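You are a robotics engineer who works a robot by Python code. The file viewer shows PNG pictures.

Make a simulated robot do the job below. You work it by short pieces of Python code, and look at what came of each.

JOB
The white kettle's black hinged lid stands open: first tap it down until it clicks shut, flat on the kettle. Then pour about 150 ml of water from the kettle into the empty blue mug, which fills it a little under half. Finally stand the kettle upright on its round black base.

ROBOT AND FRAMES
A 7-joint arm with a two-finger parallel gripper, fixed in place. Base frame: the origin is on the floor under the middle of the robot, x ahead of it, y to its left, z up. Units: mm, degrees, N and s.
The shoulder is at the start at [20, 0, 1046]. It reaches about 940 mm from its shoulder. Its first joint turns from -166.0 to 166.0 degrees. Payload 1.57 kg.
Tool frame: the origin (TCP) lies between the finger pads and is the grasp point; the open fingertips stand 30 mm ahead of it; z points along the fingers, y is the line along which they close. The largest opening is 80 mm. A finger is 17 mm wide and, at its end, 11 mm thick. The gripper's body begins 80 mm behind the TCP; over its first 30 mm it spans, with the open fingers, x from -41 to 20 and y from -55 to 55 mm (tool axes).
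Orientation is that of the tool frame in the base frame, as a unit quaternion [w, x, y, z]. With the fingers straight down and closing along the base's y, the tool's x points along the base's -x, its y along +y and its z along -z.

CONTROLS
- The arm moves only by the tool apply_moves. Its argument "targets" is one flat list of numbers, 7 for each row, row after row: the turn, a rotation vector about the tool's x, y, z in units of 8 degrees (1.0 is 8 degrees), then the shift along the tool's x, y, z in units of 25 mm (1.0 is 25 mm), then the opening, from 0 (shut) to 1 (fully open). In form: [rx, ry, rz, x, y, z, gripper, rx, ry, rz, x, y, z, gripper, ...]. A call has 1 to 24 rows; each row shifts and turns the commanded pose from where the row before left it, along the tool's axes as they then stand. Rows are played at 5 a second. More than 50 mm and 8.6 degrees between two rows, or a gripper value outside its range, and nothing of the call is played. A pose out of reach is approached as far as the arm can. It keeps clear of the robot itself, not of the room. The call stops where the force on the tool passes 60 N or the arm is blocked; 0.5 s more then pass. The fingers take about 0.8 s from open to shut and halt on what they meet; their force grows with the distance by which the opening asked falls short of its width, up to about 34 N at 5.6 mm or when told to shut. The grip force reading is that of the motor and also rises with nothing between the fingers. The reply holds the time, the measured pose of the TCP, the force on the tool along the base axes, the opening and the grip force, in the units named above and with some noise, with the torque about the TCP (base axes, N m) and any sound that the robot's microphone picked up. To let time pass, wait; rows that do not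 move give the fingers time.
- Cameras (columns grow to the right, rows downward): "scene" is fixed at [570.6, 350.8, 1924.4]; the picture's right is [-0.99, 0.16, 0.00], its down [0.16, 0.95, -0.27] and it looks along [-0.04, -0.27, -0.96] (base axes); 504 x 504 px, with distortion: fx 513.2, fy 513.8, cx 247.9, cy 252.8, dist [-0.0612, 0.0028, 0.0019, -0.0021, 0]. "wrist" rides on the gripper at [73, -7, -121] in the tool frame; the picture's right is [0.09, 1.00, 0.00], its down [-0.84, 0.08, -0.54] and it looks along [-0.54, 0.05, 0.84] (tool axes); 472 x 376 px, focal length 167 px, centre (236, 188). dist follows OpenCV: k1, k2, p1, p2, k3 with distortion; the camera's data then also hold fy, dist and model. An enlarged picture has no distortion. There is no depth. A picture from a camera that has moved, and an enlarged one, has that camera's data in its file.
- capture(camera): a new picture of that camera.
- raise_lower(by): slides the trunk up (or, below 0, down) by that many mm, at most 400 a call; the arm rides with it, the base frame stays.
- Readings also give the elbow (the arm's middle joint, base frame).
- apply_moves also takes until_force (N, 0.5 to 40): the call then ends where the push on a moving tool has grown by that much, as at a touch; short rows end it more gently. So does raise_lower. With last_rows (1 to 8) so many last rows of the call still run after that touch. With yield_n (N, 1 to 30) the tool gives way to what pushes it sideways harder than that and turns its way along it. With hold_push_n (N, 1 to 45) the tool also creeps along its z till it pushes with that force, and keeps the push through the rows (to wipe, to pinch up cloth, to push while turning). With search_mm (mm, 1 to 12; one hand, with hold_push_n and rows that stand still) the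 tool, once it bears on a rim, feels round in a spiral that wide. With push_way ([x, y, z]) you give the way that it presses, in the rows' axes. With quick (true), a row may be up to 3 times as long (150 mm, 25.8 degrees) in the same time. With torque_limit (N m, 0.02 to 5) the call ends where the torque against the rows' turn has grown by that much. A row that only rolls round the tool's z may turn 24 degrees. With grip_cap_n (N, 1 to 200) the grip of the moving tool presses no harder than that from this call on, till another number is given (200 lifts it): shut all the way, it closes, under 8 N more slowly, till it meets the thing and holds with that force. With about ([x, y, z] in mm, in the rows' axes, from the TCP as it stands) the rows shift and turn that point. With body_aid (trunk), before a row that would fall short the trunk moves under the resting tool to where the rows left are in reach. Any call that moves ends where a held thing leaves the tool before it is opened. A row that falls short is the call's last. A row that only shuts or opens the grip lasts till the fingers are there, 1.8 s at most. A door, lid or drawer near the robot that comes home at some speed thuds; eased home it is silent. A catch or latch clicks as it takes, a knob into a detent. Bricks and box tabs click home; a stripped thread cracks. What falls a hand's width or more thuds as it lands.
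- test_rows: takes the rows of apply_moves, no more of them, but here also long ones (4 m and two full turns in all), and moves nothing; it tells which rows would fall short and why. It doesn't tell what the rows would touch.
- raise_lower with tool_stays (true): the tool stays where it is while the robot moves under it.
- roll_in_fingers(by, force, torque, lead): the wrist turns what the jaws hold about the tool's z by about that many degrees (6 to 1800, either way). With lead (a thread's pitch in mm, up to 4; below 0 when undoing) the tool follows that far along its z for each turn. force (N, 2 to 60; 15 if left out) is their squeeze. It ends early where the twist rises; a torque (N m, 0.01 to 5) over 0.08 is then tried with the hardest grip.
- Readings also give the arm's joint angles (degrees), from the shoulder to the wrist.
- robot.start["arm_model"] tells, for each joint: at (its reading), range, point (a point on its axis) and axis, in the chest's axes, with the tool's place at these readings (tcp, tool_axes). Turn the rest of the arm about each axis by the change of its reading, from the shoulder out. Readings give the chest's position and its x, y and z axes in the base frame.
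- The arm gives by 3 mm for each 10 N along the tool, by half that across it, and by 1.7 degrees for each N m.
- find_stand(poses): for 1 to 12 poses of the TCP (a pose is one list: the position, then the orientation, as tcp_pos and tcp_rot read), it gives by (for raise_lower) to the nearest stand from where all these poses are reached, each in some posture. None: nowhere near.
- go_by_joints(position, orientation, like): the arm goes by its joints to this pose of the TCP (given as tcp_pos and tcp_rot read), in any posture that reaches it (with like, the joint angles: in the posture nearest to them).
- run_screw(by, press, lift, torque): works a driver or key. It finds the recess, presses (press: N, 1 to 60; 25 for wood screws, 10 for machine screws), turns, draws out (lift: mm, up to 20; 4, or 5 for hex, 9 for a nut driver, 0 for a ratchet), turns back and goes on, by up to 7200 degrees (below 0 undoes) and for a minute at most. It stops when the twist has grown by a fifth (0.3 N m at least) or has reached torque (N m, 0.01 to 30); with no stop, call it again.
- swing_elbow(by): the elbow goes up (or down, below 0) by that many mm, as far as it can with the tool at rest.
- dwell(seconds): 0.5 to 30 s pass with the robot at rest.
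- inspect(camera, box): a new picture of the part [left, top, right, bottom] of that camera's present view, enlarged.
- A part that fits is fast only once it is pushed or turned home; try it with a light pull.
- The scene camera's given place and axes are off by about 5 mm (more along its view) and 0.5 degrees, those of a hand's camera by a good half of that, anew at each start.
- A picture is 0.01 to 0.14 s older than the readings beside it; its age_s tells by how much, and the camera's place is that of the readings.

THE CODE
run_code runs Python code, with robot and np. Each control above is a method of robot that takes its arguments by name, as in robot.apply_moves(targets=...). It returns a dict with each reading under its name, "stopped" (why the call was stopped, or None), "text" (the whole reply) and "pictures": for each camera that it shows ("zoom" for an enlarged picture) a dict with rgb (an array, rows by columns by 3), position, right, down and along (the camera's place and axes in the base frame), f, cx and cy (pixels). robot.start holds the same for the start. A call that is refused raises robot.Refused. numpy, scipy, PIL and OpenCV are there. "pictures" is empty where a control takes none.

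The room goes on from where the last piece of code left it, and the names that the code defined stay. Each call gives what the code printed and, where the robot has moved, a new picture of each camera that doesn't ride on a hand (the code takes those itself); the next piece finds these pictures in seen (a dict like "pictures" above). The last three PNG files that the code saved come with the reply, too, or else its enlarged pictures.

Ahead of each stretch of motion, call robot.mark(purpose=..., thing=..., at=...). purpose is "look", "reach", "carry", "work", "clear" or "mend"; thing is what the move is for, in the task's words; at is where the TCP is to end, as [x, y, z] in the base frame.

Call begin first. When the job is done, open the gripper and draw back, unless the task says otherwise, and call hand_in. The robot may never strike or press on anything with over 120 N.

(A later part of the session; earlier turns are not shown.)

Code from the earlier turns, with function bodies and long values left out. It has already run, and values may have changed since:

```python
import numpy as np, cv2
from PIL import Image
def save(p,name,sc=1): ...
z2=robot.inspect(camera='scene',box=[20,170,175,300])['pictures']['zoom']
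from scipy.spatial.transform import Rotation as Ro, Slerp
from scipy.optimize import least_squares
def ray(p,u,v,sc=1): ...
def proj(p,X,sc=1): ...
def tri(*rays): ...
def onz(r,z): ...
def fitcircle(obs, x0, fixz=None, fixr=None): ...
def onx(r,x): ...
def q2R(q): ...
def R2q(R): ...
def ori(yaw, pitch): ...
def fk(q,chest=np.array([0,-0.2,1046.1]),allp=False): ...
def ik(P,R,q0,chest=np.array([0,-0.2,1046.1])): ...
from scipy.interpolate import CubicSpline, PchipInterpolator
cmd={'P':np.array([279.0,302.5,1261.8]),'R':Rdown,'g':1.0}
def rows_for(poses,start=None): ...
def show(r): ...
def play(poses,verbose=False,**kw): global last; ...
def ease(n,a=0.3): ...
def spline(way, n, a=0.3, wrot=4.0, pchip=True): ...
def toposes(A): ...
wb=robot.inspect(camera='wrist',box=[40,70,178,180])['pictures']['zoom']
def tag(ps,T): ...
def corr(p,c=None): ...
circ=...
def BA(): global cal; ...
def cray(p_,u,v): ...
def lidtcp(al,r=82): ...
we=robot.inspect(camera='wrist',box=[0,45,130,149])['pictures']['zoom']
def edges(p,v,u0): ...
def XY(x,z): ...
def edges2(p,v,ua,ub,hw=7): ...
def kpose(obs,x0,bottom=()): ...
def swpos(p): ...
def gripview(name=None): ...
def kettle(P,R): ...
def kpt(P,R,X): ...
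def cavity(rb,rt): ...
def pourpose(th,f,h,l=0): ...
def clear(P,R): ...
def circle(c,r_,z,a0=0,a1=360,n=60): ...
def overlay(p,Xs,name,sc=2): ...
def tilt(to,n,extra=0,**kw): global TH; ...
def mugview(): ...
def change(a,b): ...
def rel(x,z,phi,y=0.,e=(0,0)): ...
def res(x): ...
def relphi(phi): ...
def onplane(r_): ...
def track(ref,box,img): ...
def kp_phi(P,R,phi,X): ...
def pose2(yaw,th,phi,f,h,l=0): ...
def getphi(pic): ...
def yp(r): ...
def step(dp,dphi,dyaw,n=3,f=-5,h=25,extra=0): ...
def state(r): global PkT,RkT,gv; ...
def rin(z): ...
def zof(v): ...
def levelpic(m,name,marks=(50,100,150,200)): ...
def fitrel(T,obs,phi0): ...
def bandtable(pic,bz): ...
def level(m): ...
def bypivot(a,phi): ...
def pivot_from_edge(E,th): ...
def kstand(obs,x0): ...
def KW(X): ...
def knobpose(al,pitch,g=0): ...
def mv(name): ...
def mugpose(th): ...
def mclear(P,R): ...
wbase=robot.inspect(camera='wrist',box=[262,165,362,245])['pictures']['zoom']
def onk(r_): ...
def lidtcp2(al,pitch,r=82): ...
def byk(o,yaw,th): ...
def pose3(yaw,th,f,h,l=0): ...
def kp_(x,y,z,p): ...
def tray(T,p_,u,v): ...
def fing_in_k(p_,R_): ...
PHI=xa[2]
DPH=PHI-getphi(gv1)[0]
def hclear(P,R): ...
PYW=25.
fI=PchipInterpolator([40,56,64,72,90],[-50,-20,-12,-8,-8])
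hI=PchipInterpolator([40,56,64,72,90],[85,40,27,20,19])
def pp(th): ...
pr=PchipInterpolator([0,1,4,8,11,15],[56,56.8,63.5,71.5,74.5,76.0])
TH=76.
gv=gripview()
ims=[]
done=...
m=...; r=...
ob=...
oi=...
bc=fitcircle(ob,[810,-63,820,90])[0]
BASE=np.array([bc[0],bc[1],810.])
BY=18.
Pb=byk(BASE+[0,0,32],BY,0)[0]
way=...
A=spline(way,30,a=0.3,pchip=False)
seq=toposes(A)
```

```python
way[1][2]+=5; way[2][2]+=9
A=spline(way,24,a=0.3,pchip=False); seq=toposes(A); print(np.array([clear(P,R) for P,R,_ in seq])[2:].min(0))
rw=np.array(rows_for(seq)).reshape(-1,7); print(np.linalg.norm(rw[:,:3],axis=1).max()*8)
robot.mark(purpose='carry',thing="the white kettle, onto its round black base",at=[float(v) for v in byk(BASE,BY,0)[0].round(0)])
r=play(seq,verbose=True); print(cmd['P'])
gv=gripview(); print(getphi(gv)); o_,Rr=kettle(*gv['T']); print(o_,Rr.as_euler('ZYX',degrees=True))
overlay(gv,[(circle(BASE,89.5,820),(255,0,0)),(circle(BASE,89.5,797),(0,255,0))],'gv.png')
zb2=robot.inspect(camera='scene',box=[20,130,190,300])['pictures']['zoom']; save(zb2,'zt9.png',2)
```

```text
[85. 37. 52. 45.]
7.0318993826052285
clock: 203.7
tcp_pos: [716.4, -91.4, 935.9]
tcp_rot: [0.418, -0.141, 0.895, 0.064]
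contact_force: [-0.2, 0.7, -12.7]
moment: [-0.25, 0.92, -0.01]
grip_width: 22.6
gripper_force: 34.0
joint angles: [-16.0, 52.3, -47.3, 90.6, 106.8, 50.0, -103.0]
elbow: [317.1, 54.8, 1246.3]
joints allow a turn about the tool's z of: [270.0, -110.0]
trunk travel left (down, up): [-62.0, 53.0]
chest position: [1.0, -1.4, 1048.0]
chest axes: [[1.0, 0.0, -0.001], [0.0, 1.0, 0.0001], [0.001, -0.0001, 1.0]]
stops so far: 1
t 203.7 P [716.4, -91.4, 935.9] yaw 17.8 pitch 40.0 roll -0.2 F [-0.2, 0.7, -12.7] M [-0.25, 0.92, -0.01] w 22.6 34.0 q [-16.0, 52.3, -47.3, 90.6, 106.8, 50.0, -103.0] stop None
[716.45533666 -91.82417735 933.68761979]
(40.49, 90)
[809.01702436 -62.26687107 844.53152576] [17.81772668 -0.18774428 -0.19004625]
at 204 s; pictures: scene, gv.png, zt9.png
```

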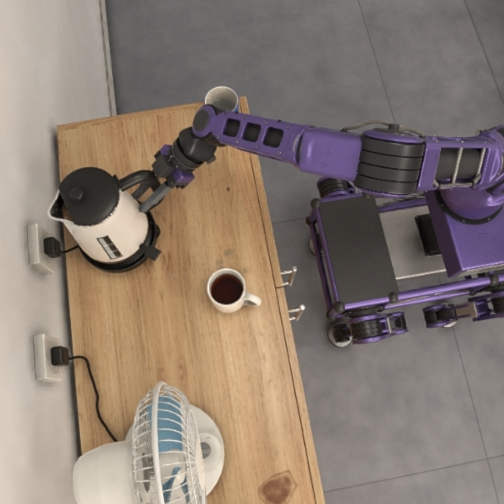

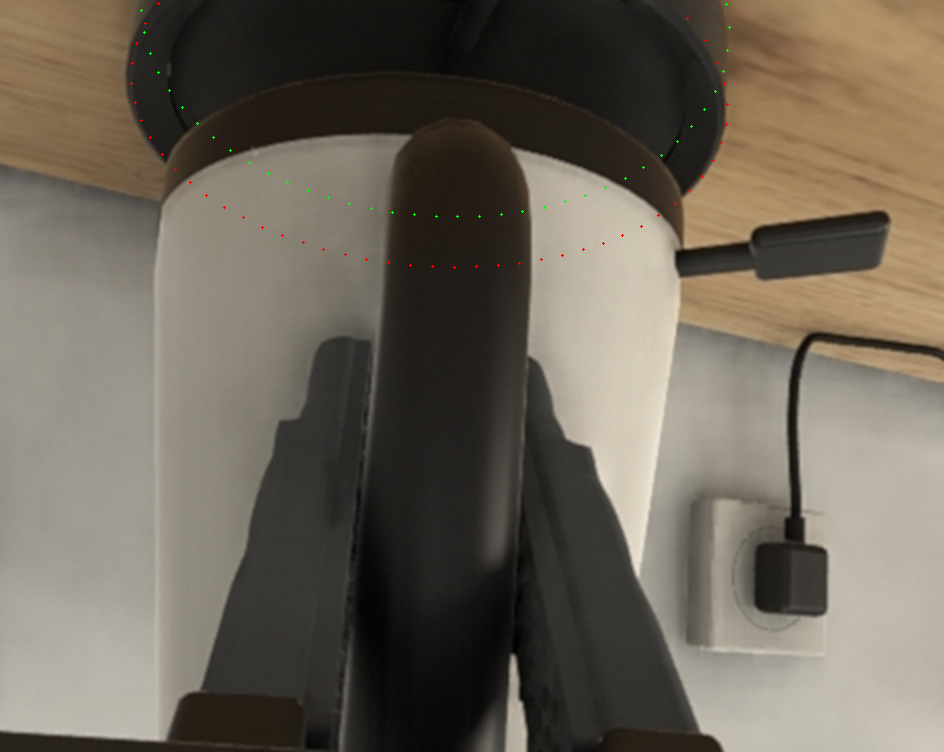

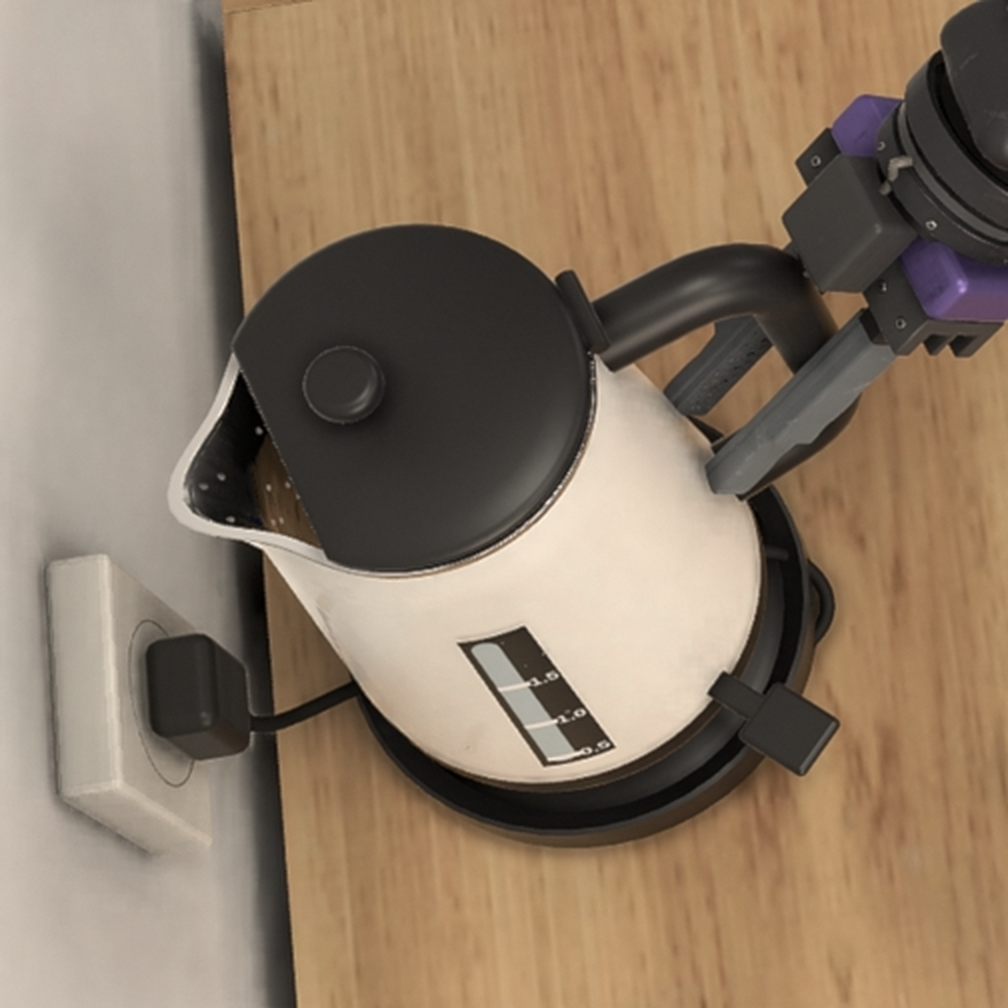

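```python
wq=robot.inspect(camera='wrist',box=[160,55,320,182])['pictures']['zoom']; tag([wq],gv['T'])
overlay(wq,[(circle(BASE,89.5,820),(255,0,0)),(circle(BASE,89.5,797),(0,255,0)),(kpt(*gv['T'],circle([0,0],77.3,17,120,240,25)),(255,255,0))],'gv.png')
print(kpose([('knob',zb2,342,385),('hL',zb2,565,274),('hR',zb2,598,347),('sw',zb2,789,729),('sw',gv,823,248),('lidL',zb2,232,347),('lidR',zb2,327,559),('spout',zb2,169,505)],[809,-62,844,18,0,0]))
```

```text
(array([ 8.0869e+02, -6.0730e+01,  8.4288e+02,  1.8040e+01, -3.9000e-01,
       -8.0000e-02]), np.float64(0.8))
at 204 s; pictures: gv.png
```

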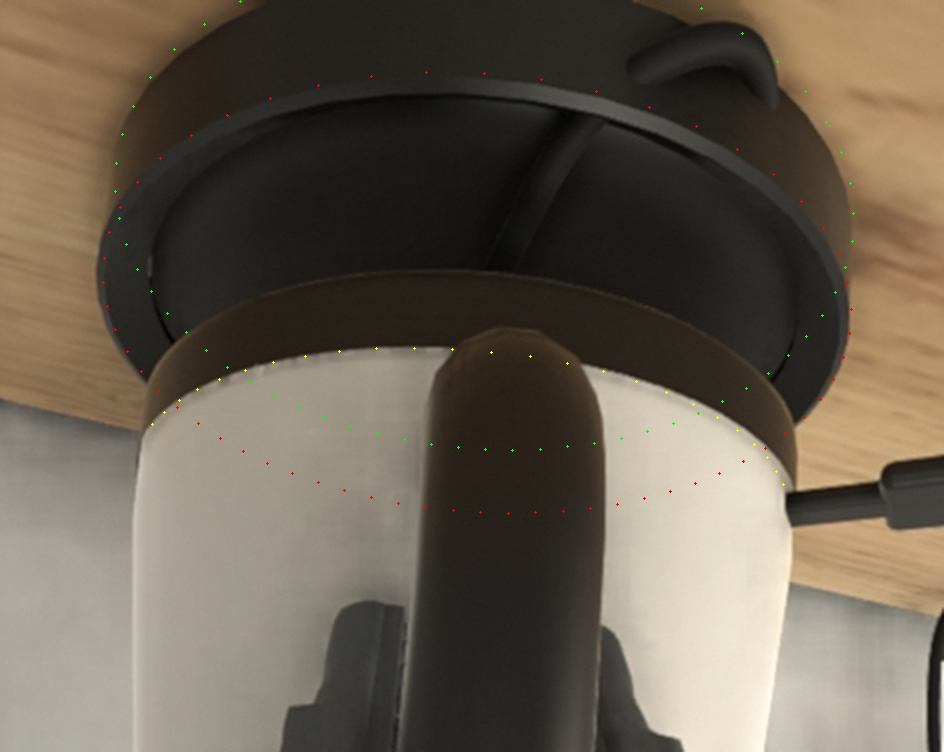

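```python
P=cmd['P'].copy(); dz=np.cumsum([2,4,4.5,4.5,3.5,2.5]+[1.6]*12)
seq=[(P+np.array([0.7,-1.2,0])*min(1,d/15)-[0,0,d],ori(BY,PHI+0.2),0) for d in dz]
r=play(seq,until_force=10,verbose=True)
r=robot.dwell(seconds=0.6); last=r; print(r['mean force'],r['moment'])
gv=gripview(); print(getphi(gv)); PkT,RkT=relphi(getphi(gv)[0]+DPH); o_,Rr=kettle(*gv['T']); print(o_,Rr.as_euler('ZYX',degrees=True))
wq=robot.inspect(camera='wrist',box=[160,75,340,218])['pictures']['zoom']; save(wq,'gv.png',2)
zb2=robot.inspect(camera='scene',box=[20,130,190,300])['pictures']['zoom']; save(zb2,'zt9.png',2)
```

```text
clock: 206.9
tcp_pos: [715.4, -91.2, 908.7]
tcp_rot: [0.427, -0.141, 0.89, 0.068]
contact_force: [1.1, 0.3, -5.4]
moment: [-0.03, 0.29, 0.05]
grip_width: 22.6
gripper_force: 34.3
joint angles: [-14.4, 54.5, -45.1, 91.2, 111.8, 50.3, -108.3]
elbow: [327.1, 51.9, 1231.1]
joints allow a turn about the tool's z of: [280.0, -110.0]
trunk travel left (down, up): [-62.0, 53.0]
chest position: [0.5, -1.3, 1048.0]
chest axes: [[1.0, 0.0, -0.0004], [0.0, 1.0, 0.0], [0.0004, 0.0, 1.0]]
stops so far: 1
stopped in row 13: the force on the tool changed by as much as was asked; the commanded pose now lies on the row's line, as far along as the tool got
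t 206.9 P [715.4, -91.2, 908.7] yaw 18.0 pitch 38.7 roll 0.0 F [1.1, 0.3, -5.4] M [-0.03, 0.29, 0.05] w 22.6 34.3 q [-14.4, 54.5, -45.1, 91.2, 111.8, 50.3, -108.3] stop stopped in row 13: the force on the tool changed by as much as was asked; the commanded pose now lies on the row's line, as far along as the tool got
[-1.17, 0.15, -4.64] [-0.01, 0.3, 0.07]
(40.49, 90)
[808.34134273 -61.89018391 819.09307935] [18.27193696 -0.60026842  0.12138312]
at 208 s; pictures: scene, gv.png, zt9.png
```

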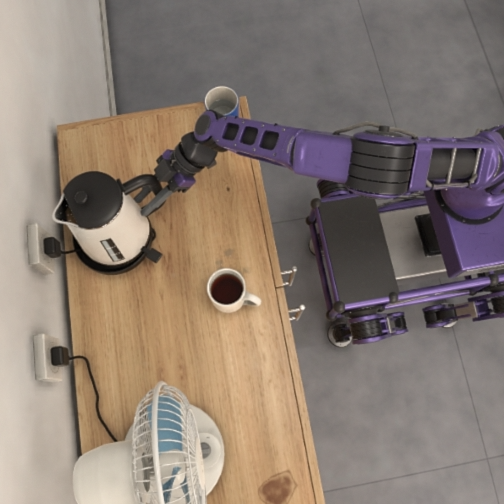

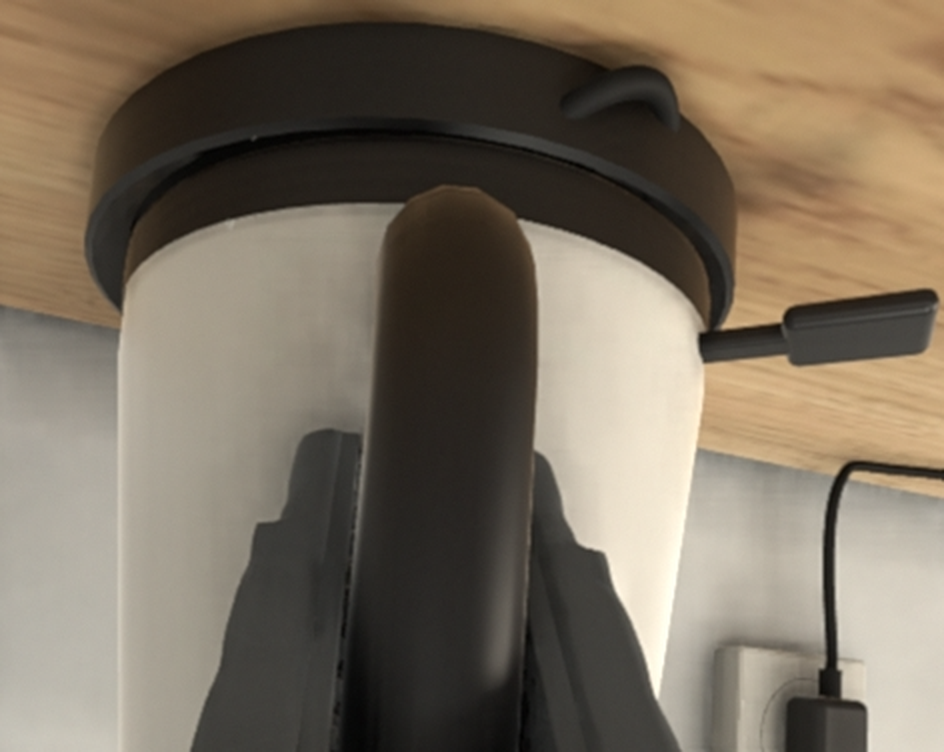

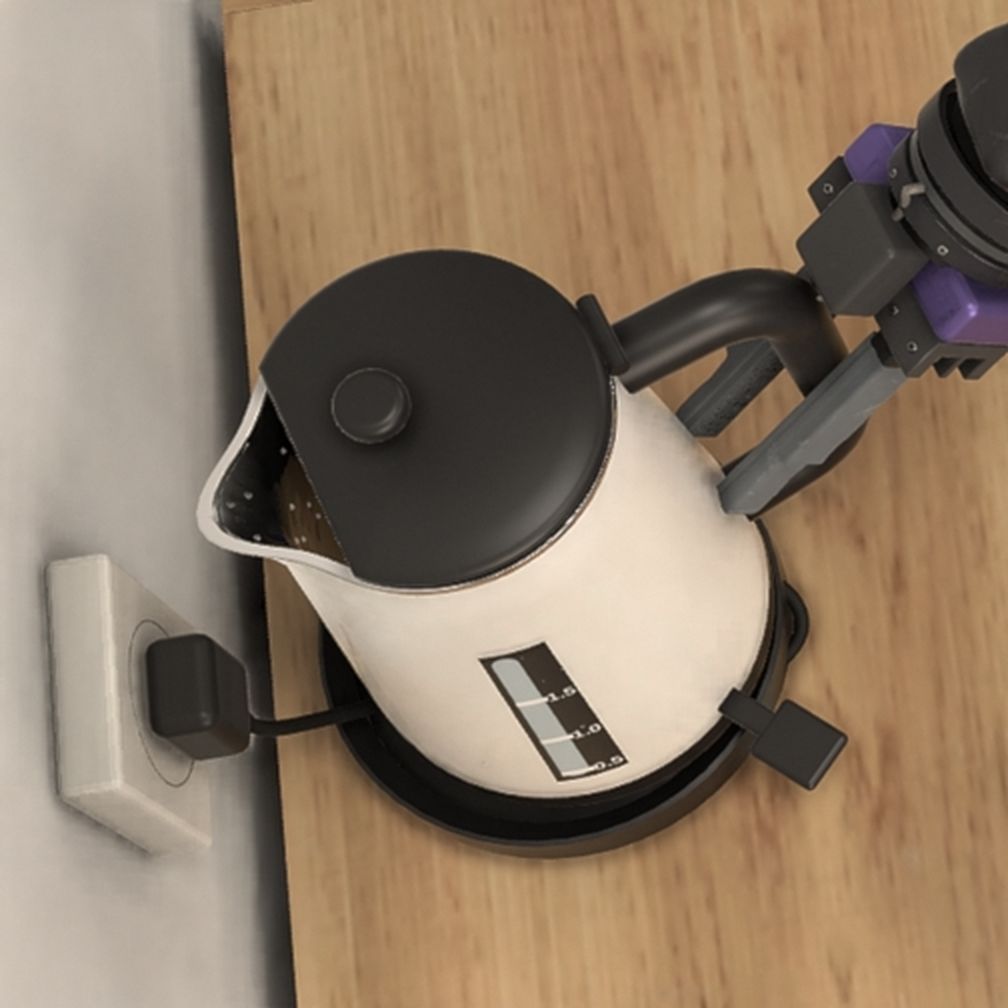

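```python
def polyd(P,poly):
    poly=np.array(poly,float); a,b=poly[:-1],poly[1:]; t=np.clip(((P-a)*(b-a)).sum(1)/((b-a)**2).sum(1),0,1); return np.linalg.norm(a+t[:,None]*(b-a)-P,axis=1).min()
pw=[(corr(we),[(195,203),(215,232),(245,270),(290,312),(340,352),(400,392),(460,432),(520,476),(570,512),(620,541),(680,575),(740,612),(790,665),(820,725),(828,750)]),
    (corr(wb),[(330,138),(342,168),(370,208),(405,242),(450,277),(490,312),(525,345),(575,380),(625,428),(665,480),(681,520),(683,560)])]
C=[]
for u,v in [(860,428),(820,425),(770,428),(720,441),(670,458),(620,477),(570,490),(520,509),(470,532),(420,555),(370,581),(320,606),(290,615),(275,614)]:
    r_=cray(z2,u,v); zs=np.arange(795,940,0.5); best=[]
    for q,pl in pw: best.append(zs[np.argmin([polyd(proj(q,onz(r_,z),2)[0],pl) for z in zs])])
    X=onz(r_,best[1] if u<330 else np.mean(best)); C.append(X); print(X,best)
C=np.array(C); print('length',np.linalg.norm(np.diff(C,axis=0),axis=1).sum())
tag([wq],gv['T'])
nb=[cray(wq,u,v) for u,v in [(84,245),(110,188),(180,146),(280,121),(380,115),(480,126),(580,157),(660,202),(720,262),(732,300)]]+[cray(zb2,u,v) for u,v in [(320,660),(345,748),(400,803),(480,836),(560,840),(640,822),(720,775)]]
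print('base now',fitcircle(nb,[820,-62,820,89.5]))
zb3=robot.inspect(camera='scene',box=[40,205,124,289])['pictures']['zoom']
Image.fromarray(np.clip(255*(zb3['rgb']/255.)**0.55,0,255).astype(np.uint8)).resize((1008,1008),Image.LANCZOS).save('zt9.png')
Image.fromarray(np.clip(255*(z2['rgb']/255.)**0.55,0,255).astype(np.uint8)).resize((1008,1008),Image.LANCZOS).save('z2g.png')
```

```text
[727.2 -72.8 817.8] [np.float64(817.5), np.float64(818.0)]
[740.6 -75.1 821.2] [np.float64(822.0), np.float64(820.5)]
[757.6 -75.4 825.5] [np.float64(825.5), np.float64(825.5)]
[775.2 -72.7 827.8] [np.float64(827.5), np.float64(828.0)]
[793.2 -69.1 828.5] [np.float64(829.0), np.float64(828.0)]
[810.6 -64.  831.5] [np.float64(832.0), np.float64(831.0)]
[828.1 -61.7 832.8] [np.float64(833.0), np.float64(832.5)]
[845.8 -57.4 833.8] [np.float64(833.5), np.float64(834.0)]
[863.6 -51.7 834.5] [np.float64(834.0), np.float64(835.0)]
[880.5 -44.9 838.2] [np.float64(835.5), np.float64(841.0)]
[895.6 -35.2 847.5] [np.float64(844.0), np.float64(851.0)]
[907.4 -22.9 865.5] [np.float64(864.5), np.float64(865.5)]
[912.9 -16.4 880. ] [np.float64(879.5), np.float64(880.0)]
[917.4 -17.3 881. ] [np.float64(877.5), np.float64(881.0)]
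length 226.00280550933735
base now (array([820.6, -60.6, 820.6,  90.2]), np.float64(1.34))
at 208 s; pictures: zt9.png, z2g.png
```

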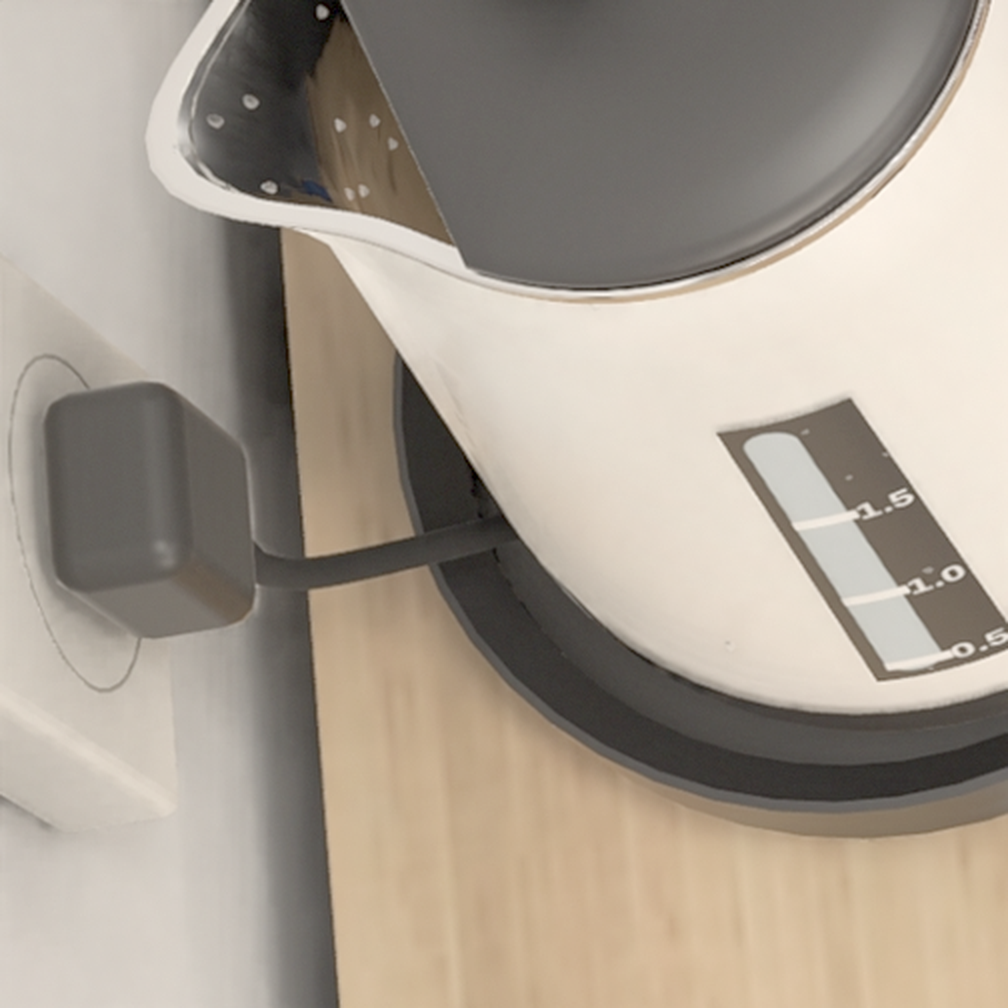

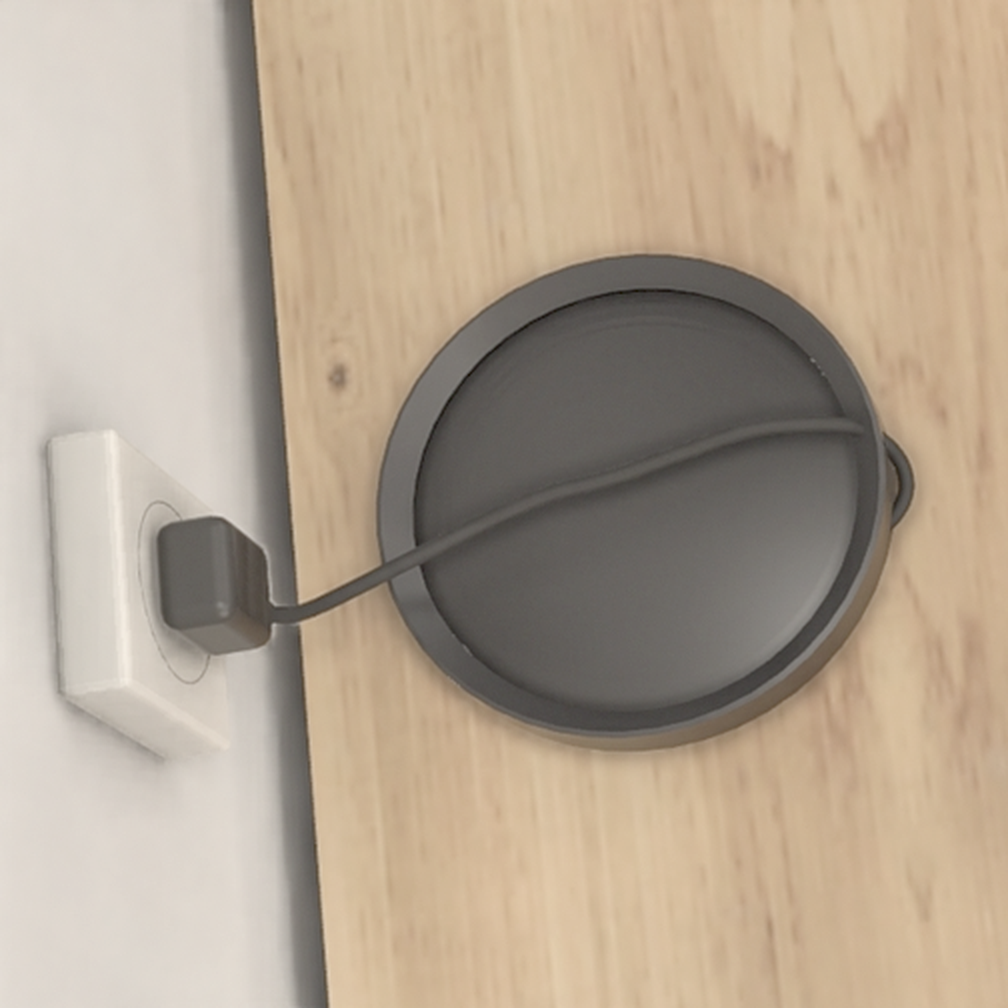

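```python
PHI=getphi(gv)[0]+DPH; PkT,RkT=relphi(PHI); BASE0=BASE.copy(); BASE=np.array([820.6,-60.8,813.])
bf=np.array([np.cos(np.radians(BY)),np.sin(np.radians(BY)),0])
def byrear(z,th,fwd=0.,sag=0.):
    t=np.radians(th); E=BASE+(-77+fwd)*bf; E[2]=z
    P,R,_=byk(E+77*np.cos(t)*bf-[0,0,77*np.sin(t)],BY,th); return P,R,0
# the commanded pose before the stop ran about 2 mm under the measured one when loaded
cmd.update(P=np.array([717.1,-93.0,907.5]),R=ori(BY,40.35))
P1=byrear(822,-2.5,-7)[0]-[0,0,2]; P2=byrear(822,-5,1)[0]-[0,0,2]; print(P1,P2)
A=spline([[*cmd['P'],BY,40.35,0],[*(P1+[0,0,2]),BY,PHI-2.5,0],[*P2,BY,PHI-5,0]],8,pchip=False)
robot.mark(purpose='mend',thing="seat the white kettle in its round black base",at=[float(v) for v in byk(BASE,BY,0)[0].round(0)])
r=play(toposes(A)+[toposes(A)[-1]]*2,verbose=False); print(r['mean force'],cmd['P'])
def look():
    global gv,wq,zb2,PkT,RkT
    gv=gripview(); ph=getphi(gv)[0]+DPH; PkT,RkT=relphi(ph); o_,Rr=kettle(*gv['T']); print('phi',round(ph,2),'origin',o_.round(1),Rr.as_euler('ZYX',degrees=True).round(1),'rear',kpt(*gv['T'],[-77,0,0]).round(1),'front',kpt(*gv['T'],[77,0,0]).round(1))
    wq=robot.inspect(camera='wrist',box=[160,75,340,218])['pictures']['zoom']; tag([wq],gv['T'])
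    zb2=robot.inspect(camera='scene',box=[20,130,190,300])['pictures']['zoom']
    for p_,n in((wq,'gv.png'),(zb2,'zt9.png')):
        q=dict(p_); q['rgb']=np.clip(255*(p_['rgb']/255.)**0.7,0,255).astype(np.uint8); overlay(q,[(circle(BASE,89.7,820.3),(255,0,0))],n)
look()
```

```text
[718.11577906 -93.78370327 910.87876122] [721.97558864 -92.52957511 909.7601947 ]
t 209.6 P [721.4, -92.5, 910.9] yaw 18.0 pitch 35.0 roll -0.0 F [-1.5, -0.4, -10.8] M [-0.23, 0.88, 0.04] w 22.6 33.7 q [-13.4, 55.0, -43.7, 91.6, 117.3, 51.4, -113.1] stop None
[-1.11, -0.41, -11.56] [721.97558864 -92.52957511 909.7601947 ]
phi 39.84 origin [820.5 -60.7 827.5] [18.  -4.8 -0. ] rear [747.5 -84.4 821.1] front [893.4 -36.9 834. ]
at 210 s; pictures: scene, gv.png, zt9.png
```

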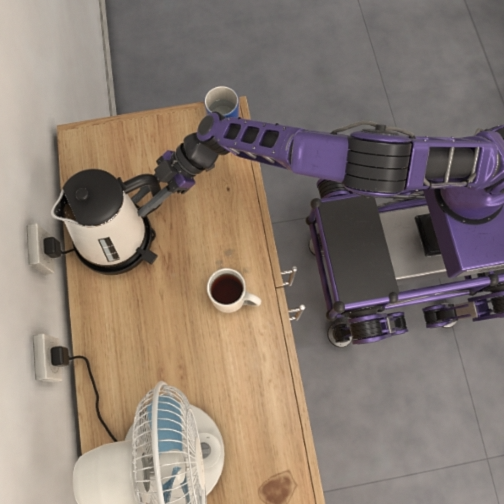

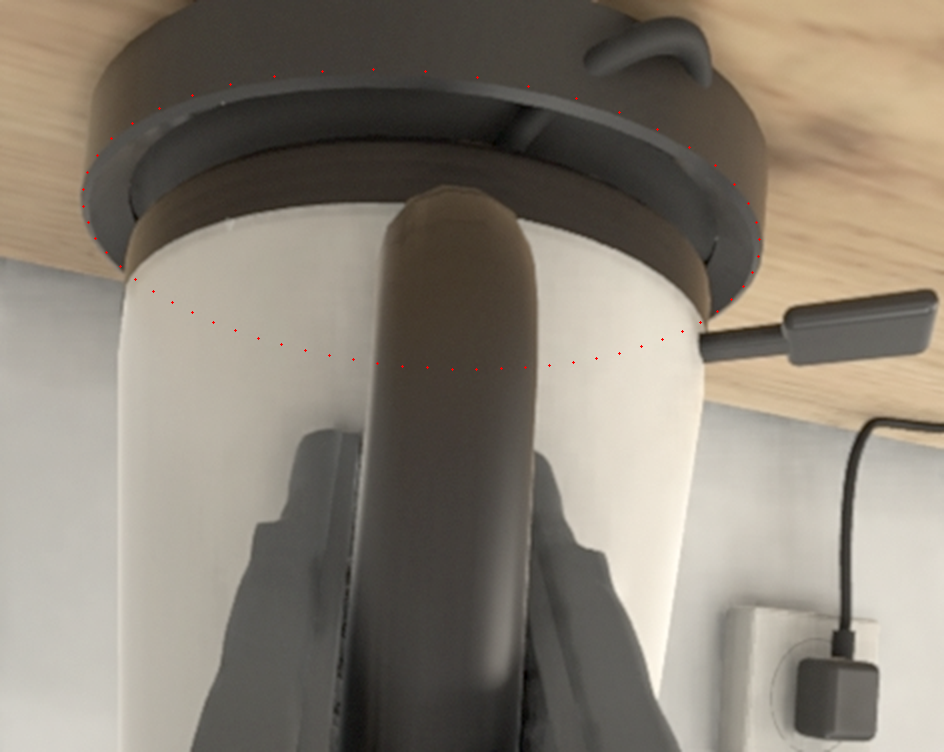

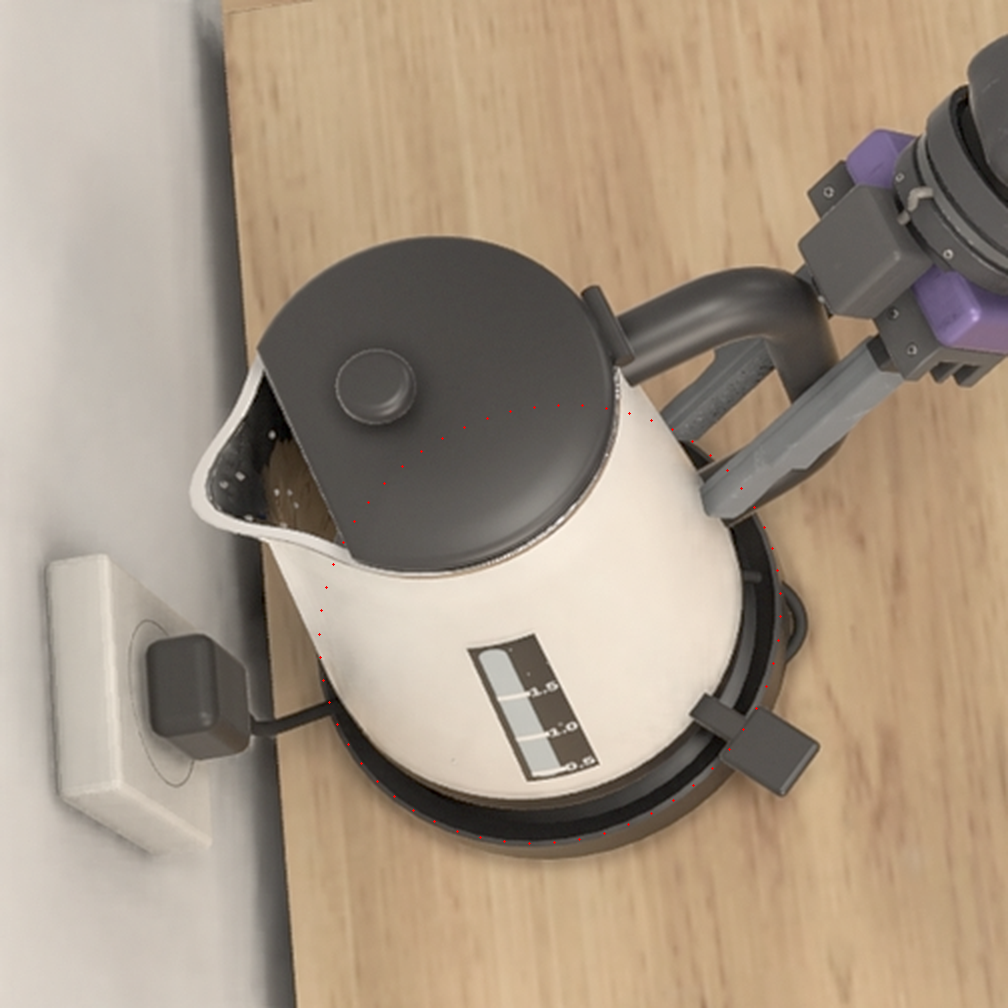

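```python
def seat(z,th,fwd=1.5): P,R,_=byrear(z,th,fwd); return P-[0,0,2],R,0
seq=[seat(z,t) for z,t in [(820.5,-5),(818.5,-5),(816.5,-5),(815,-4.7),(814,-4),(813.5,-3),(813,-2),(813,-1),(813,0)]]
r=play(seq,until_force=12,verbose=True)
r=robot.dwell(seconds=0.8); last=r; print(r['mean force'],r['moment'])
look()
```

```text
clock: 211.6
tcp_pos: [723.5, -91.0, 907.2]
tcp_rot: [0.458, -0.142, 0.874, 0.077]
contact_force: [2.0, 0.4, -5.2]
moment: [-0.1, 0.6, 0.04]
grip_width: 22.6
gripper_force: 33.6
joint angles: [-12.8, 55.4, -43.1, 91.0, 117.5, 51.9, -113.4]
elbow: [328.5, 46.3, 1228.5]
joints allow a turn about the tool's z of: [300.0, -100.0]
trunk travel left (down, up): [-62.0, 53.0]
chest position: [0.6, -1.3, 1047.9]
chest axes: [[1.0, 0.0, -0.0005], [0.0, 1.0, 0.0], [0.0005, 0.0, 1.0]]
stops so far: 1
stopped in row 7: the force on the tool changed by as much as was asked; the commanded pose now lies on the row's line, as far along as the tool got
t 211.6 P [723.5, -91.0, 907.2] yaw 18.6 pitch 34.6 roll 0.3 F [2.0, 0.4, -5.2] M [-0.1, 0.6, 0.04] w 22.6 33.6 q [-12.8, 55.4, -43.1, 91.0, 117.5, 51.9, -113.4] stop stopped in row 7: the force on the tool changed by as much as was asked; the commanded pose now lies on the row's line, as far along as the tool got
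[0.59, 0.4, -4.53] [-0.06, 0.59, 0.02]
phi 39.84 origin [822.8 -57.7 824.5] [18.5 -5.2  0.3] rear [750.  -82.  817.5] front [895.5 -33.4 831.5]
at 212 s; pictures: scene, gv.png, zt9.png
```

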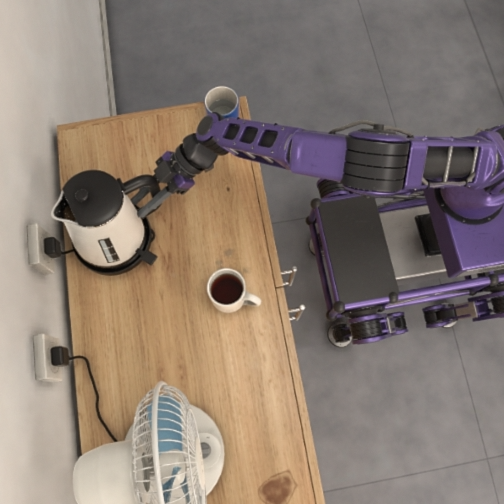

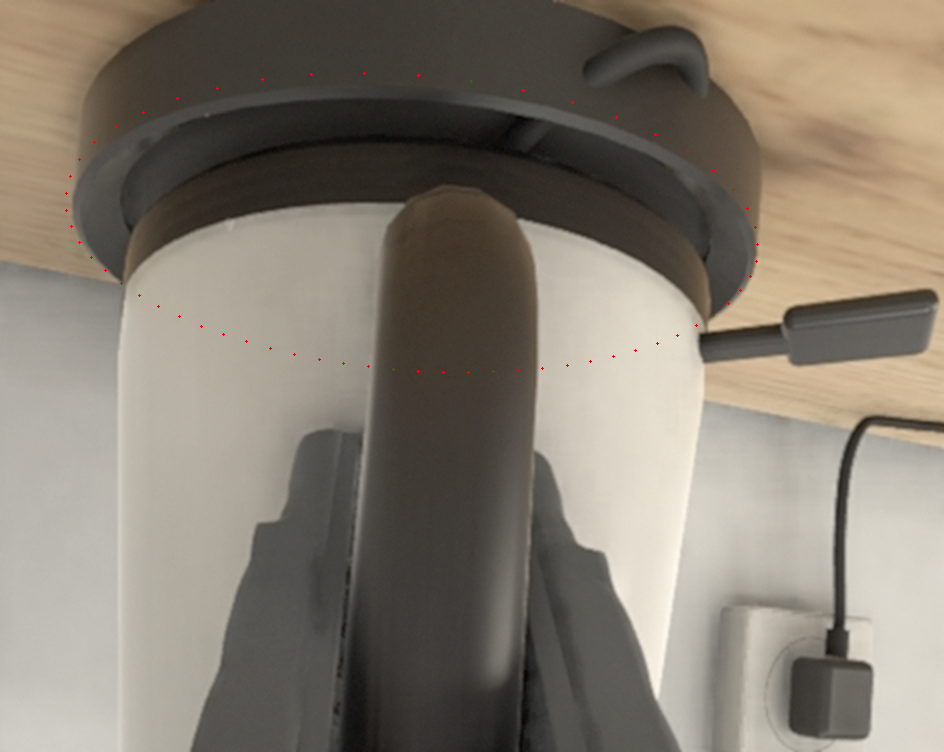

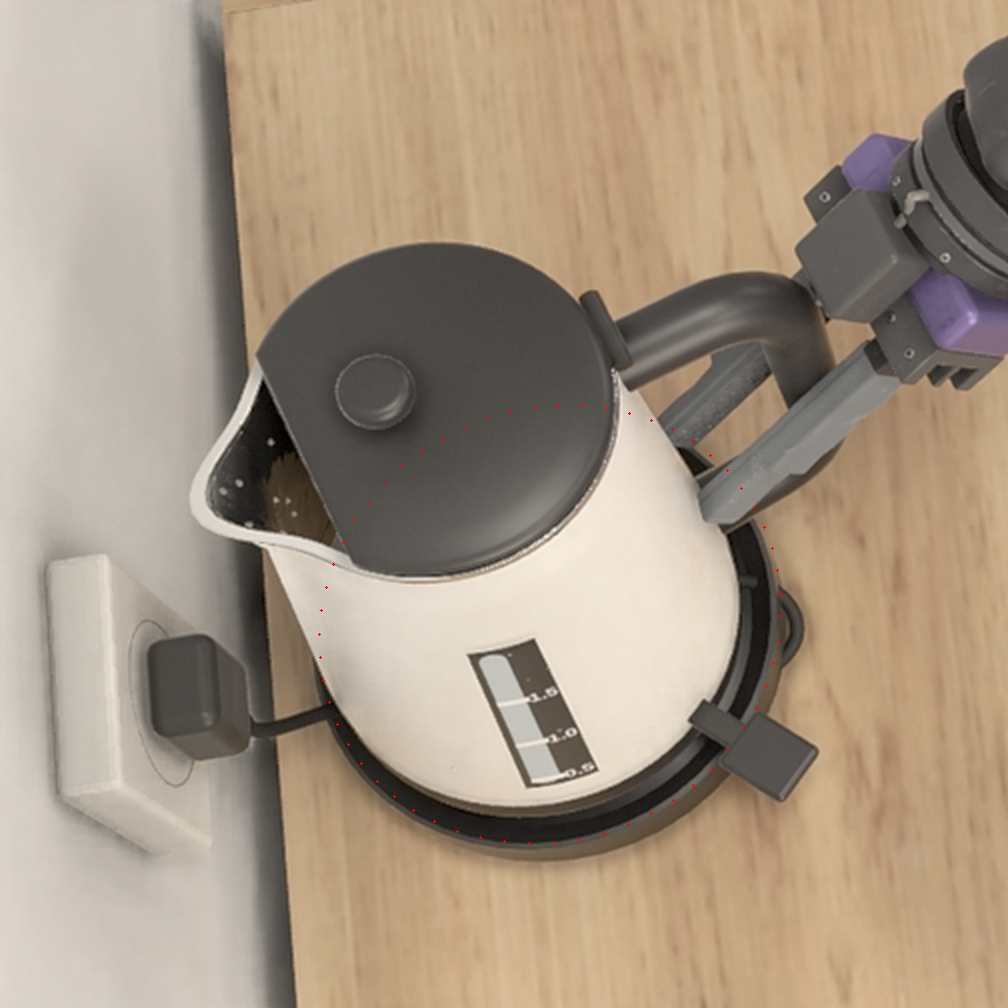

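```python
def gam(p_,g=0.5):
    q=dict(p_); q['rgb']=np.clip(255*np.clip((p_['rgb']-8.)/110.,0,1)**0.9,0,255).astype(np.uint8); return q
wr1=robot.inspect(camera='wrist',box=[225,80,305,144])['pictures']['zoom']; wr2=robot.inspect(camera='wrist',box=[168,80,248,144])['pictures']['zoom']; tag([wr1,wr2],gv['T'])
zr1=robot.inspect(camera='scene',box=[85,195,169,279])['pictures']['zoom']
save(gam(wr1),'a1.png',2); save(gam(wr2),'a2.png',2); save(gam(zr1),'a3.png',2)
def conc(outer,inner):
    def res(x):
        out=[]
        for rs,z,r_ in((outer,820.3,x[2]),(inner,x[3],x[4])):
            for o,d in rs: P=o+d*(z-o[2])/d[2]; out.append(np.hypot(P[0]-x[0],P[1]-x[1])-r_)
        return out
    r=least_squares(res,[810,-62,90,813,79]); return r.x.round(1),np.std(r.fun).round(2)
print(conc(ob[:11],oi[:6])); print(conc(ob[-12:],oi[6:13])); print(conc(ob[21:31],oi[13:]))
```

```text
(array([809.8, -62.4,  89.9, 813.8,  79.4]), np.float64(0.59))
(array([807.2, -61.7,  89.5, 812.1,  80.3]), np.float64(1.1))
(array([807.5, -62.4,  88.7, 816.7,  76.8]), np.float64(1.66))
at 212 s; pictures: a1.png, a2.png, a3.png
```

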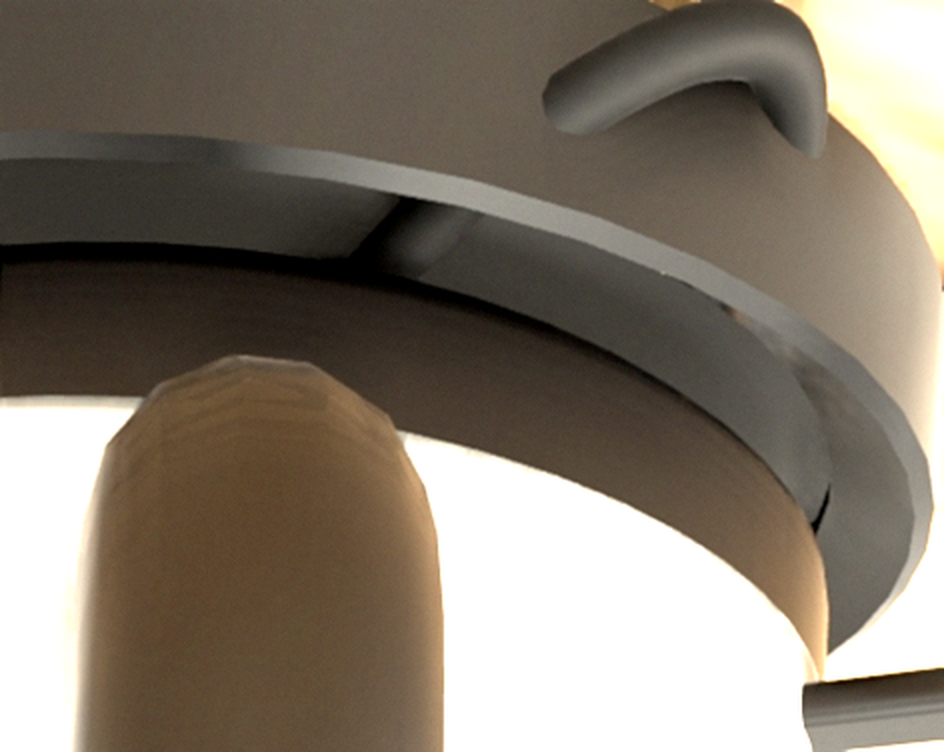

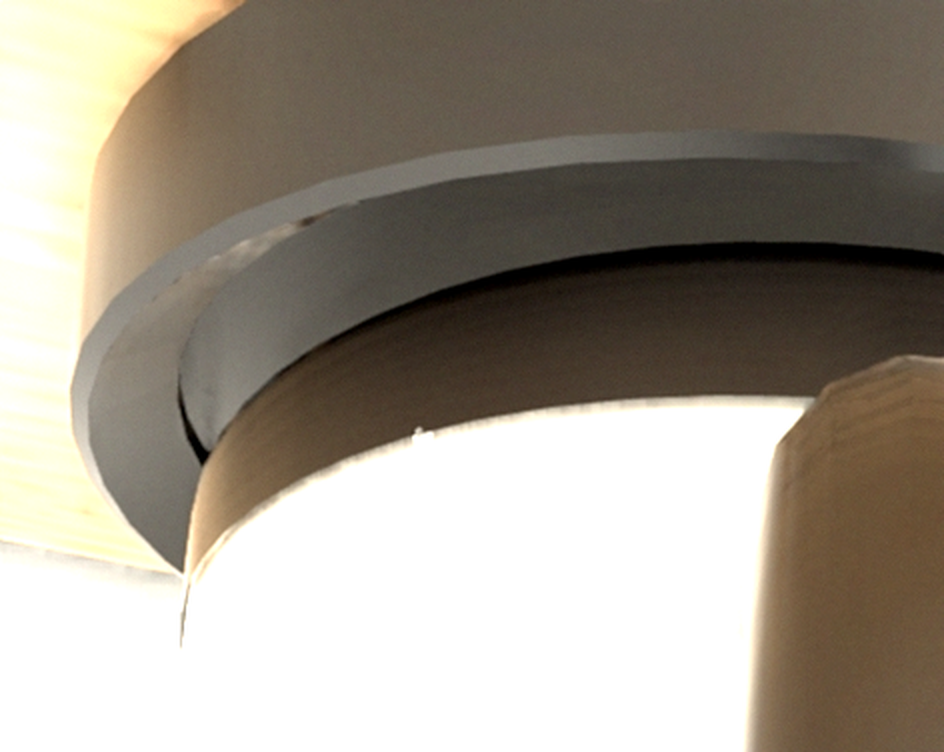

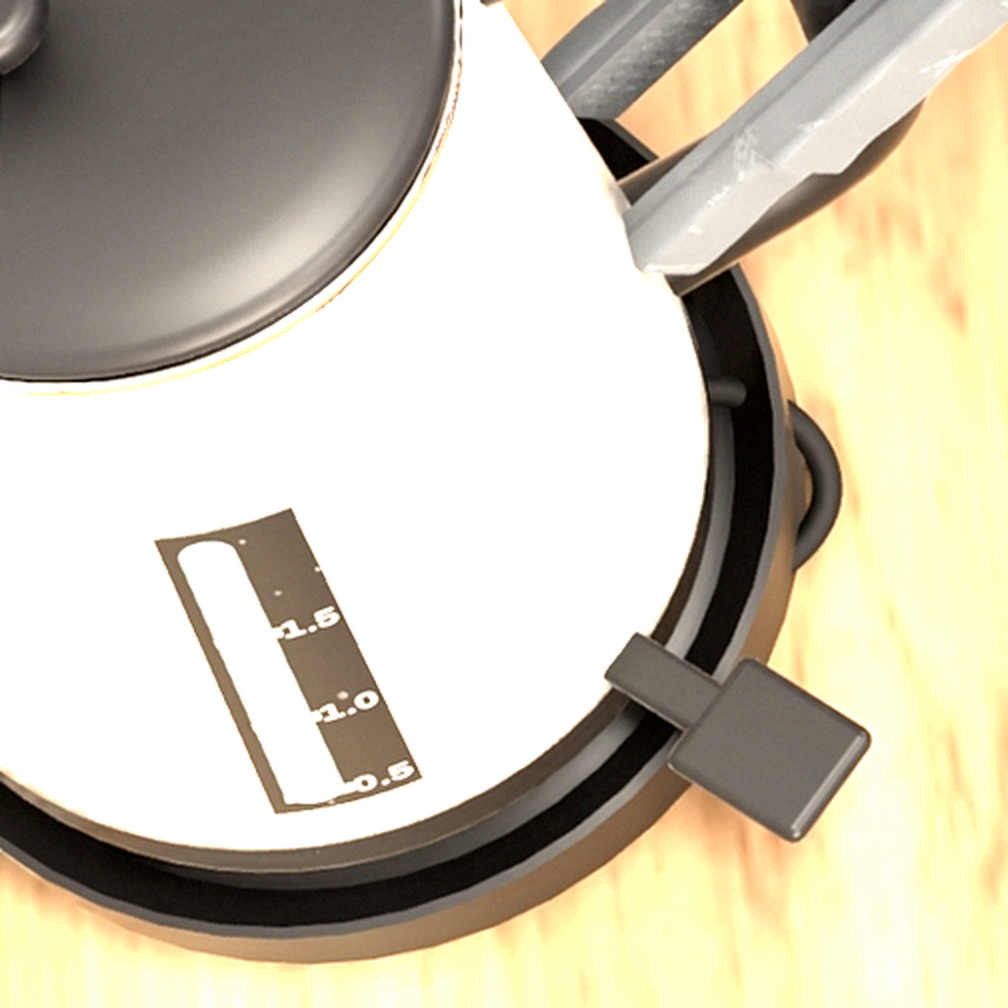

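```python
Er=kpt(*gv['T'],[-72,0,0]); P,R=cmd['P'].copy(),cmd['R']; ax=R.apply([0,1,0]); ax[2]=0; ax/=np.linalg.norm(ax)
seq=[]
for t in ease(9):
    D=Ro.from_rotvec(ax*np.radians(6.0*t)); seq.append((Er+D.apply(P-Er)-[0,0,1.2*t],D*R,0))
r=play(seq,until_force=14,verbose=True)
r=robot.dwell(seconds=1.0); last=r; print(r['mean force'],r['moment'])
look()
```

```text
clock: 214.5
tcp_pos: [732.2, -87.6, 911.2]
tcp_rot: [0.424, -0.147, 0.891, 0.07]
contact_force: [-1.6, 0.8, -4.2]
moment: [0.17, -0.35, 0.16]
grip_width: 22.6
gripper_force: 33.4
joint angles: [-13.5, 55.8, -44.2, 86.9, 109.2, 49.5, -105.0]
elbow: [329.1, 48.7, 1230.5]
joints allow a turn about the tool's z of: [270.0, -110.0]
trunk travel left (down, up): [-62.0, 53.0]
chest position: [0.3, -1.3, 1048.0]
chest axes: [[1.0, 0.0, -0.0001], [0.0, 1.0, -0.0001], [0.0001, 0.0001, 1.0]]
stops so far: 1
t 214.5 P [732.2, -87.6, 911.2] yaw 18.7 pitch 39.1 roll 0.0 F [-1.6, 0.8, -4.2] M [0.17, -0.35, 0.16] w 22.6 33.4 q [-13.5, 55.8, -44.2, 86.9, 109.2, 49.5, -105.0] stop None
[-1.19, 0.3, -3.19] [0.14, -0.3, 0.11]
phi 40.58 origin [826.4 -56.2 821.8] [18.7 -1.5 -0.1] rear [753.4 -80.9 819.8] front [899.3 -31.6 823.8]
at 216 s; pictures: scene, gv.png, zt9.png
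```

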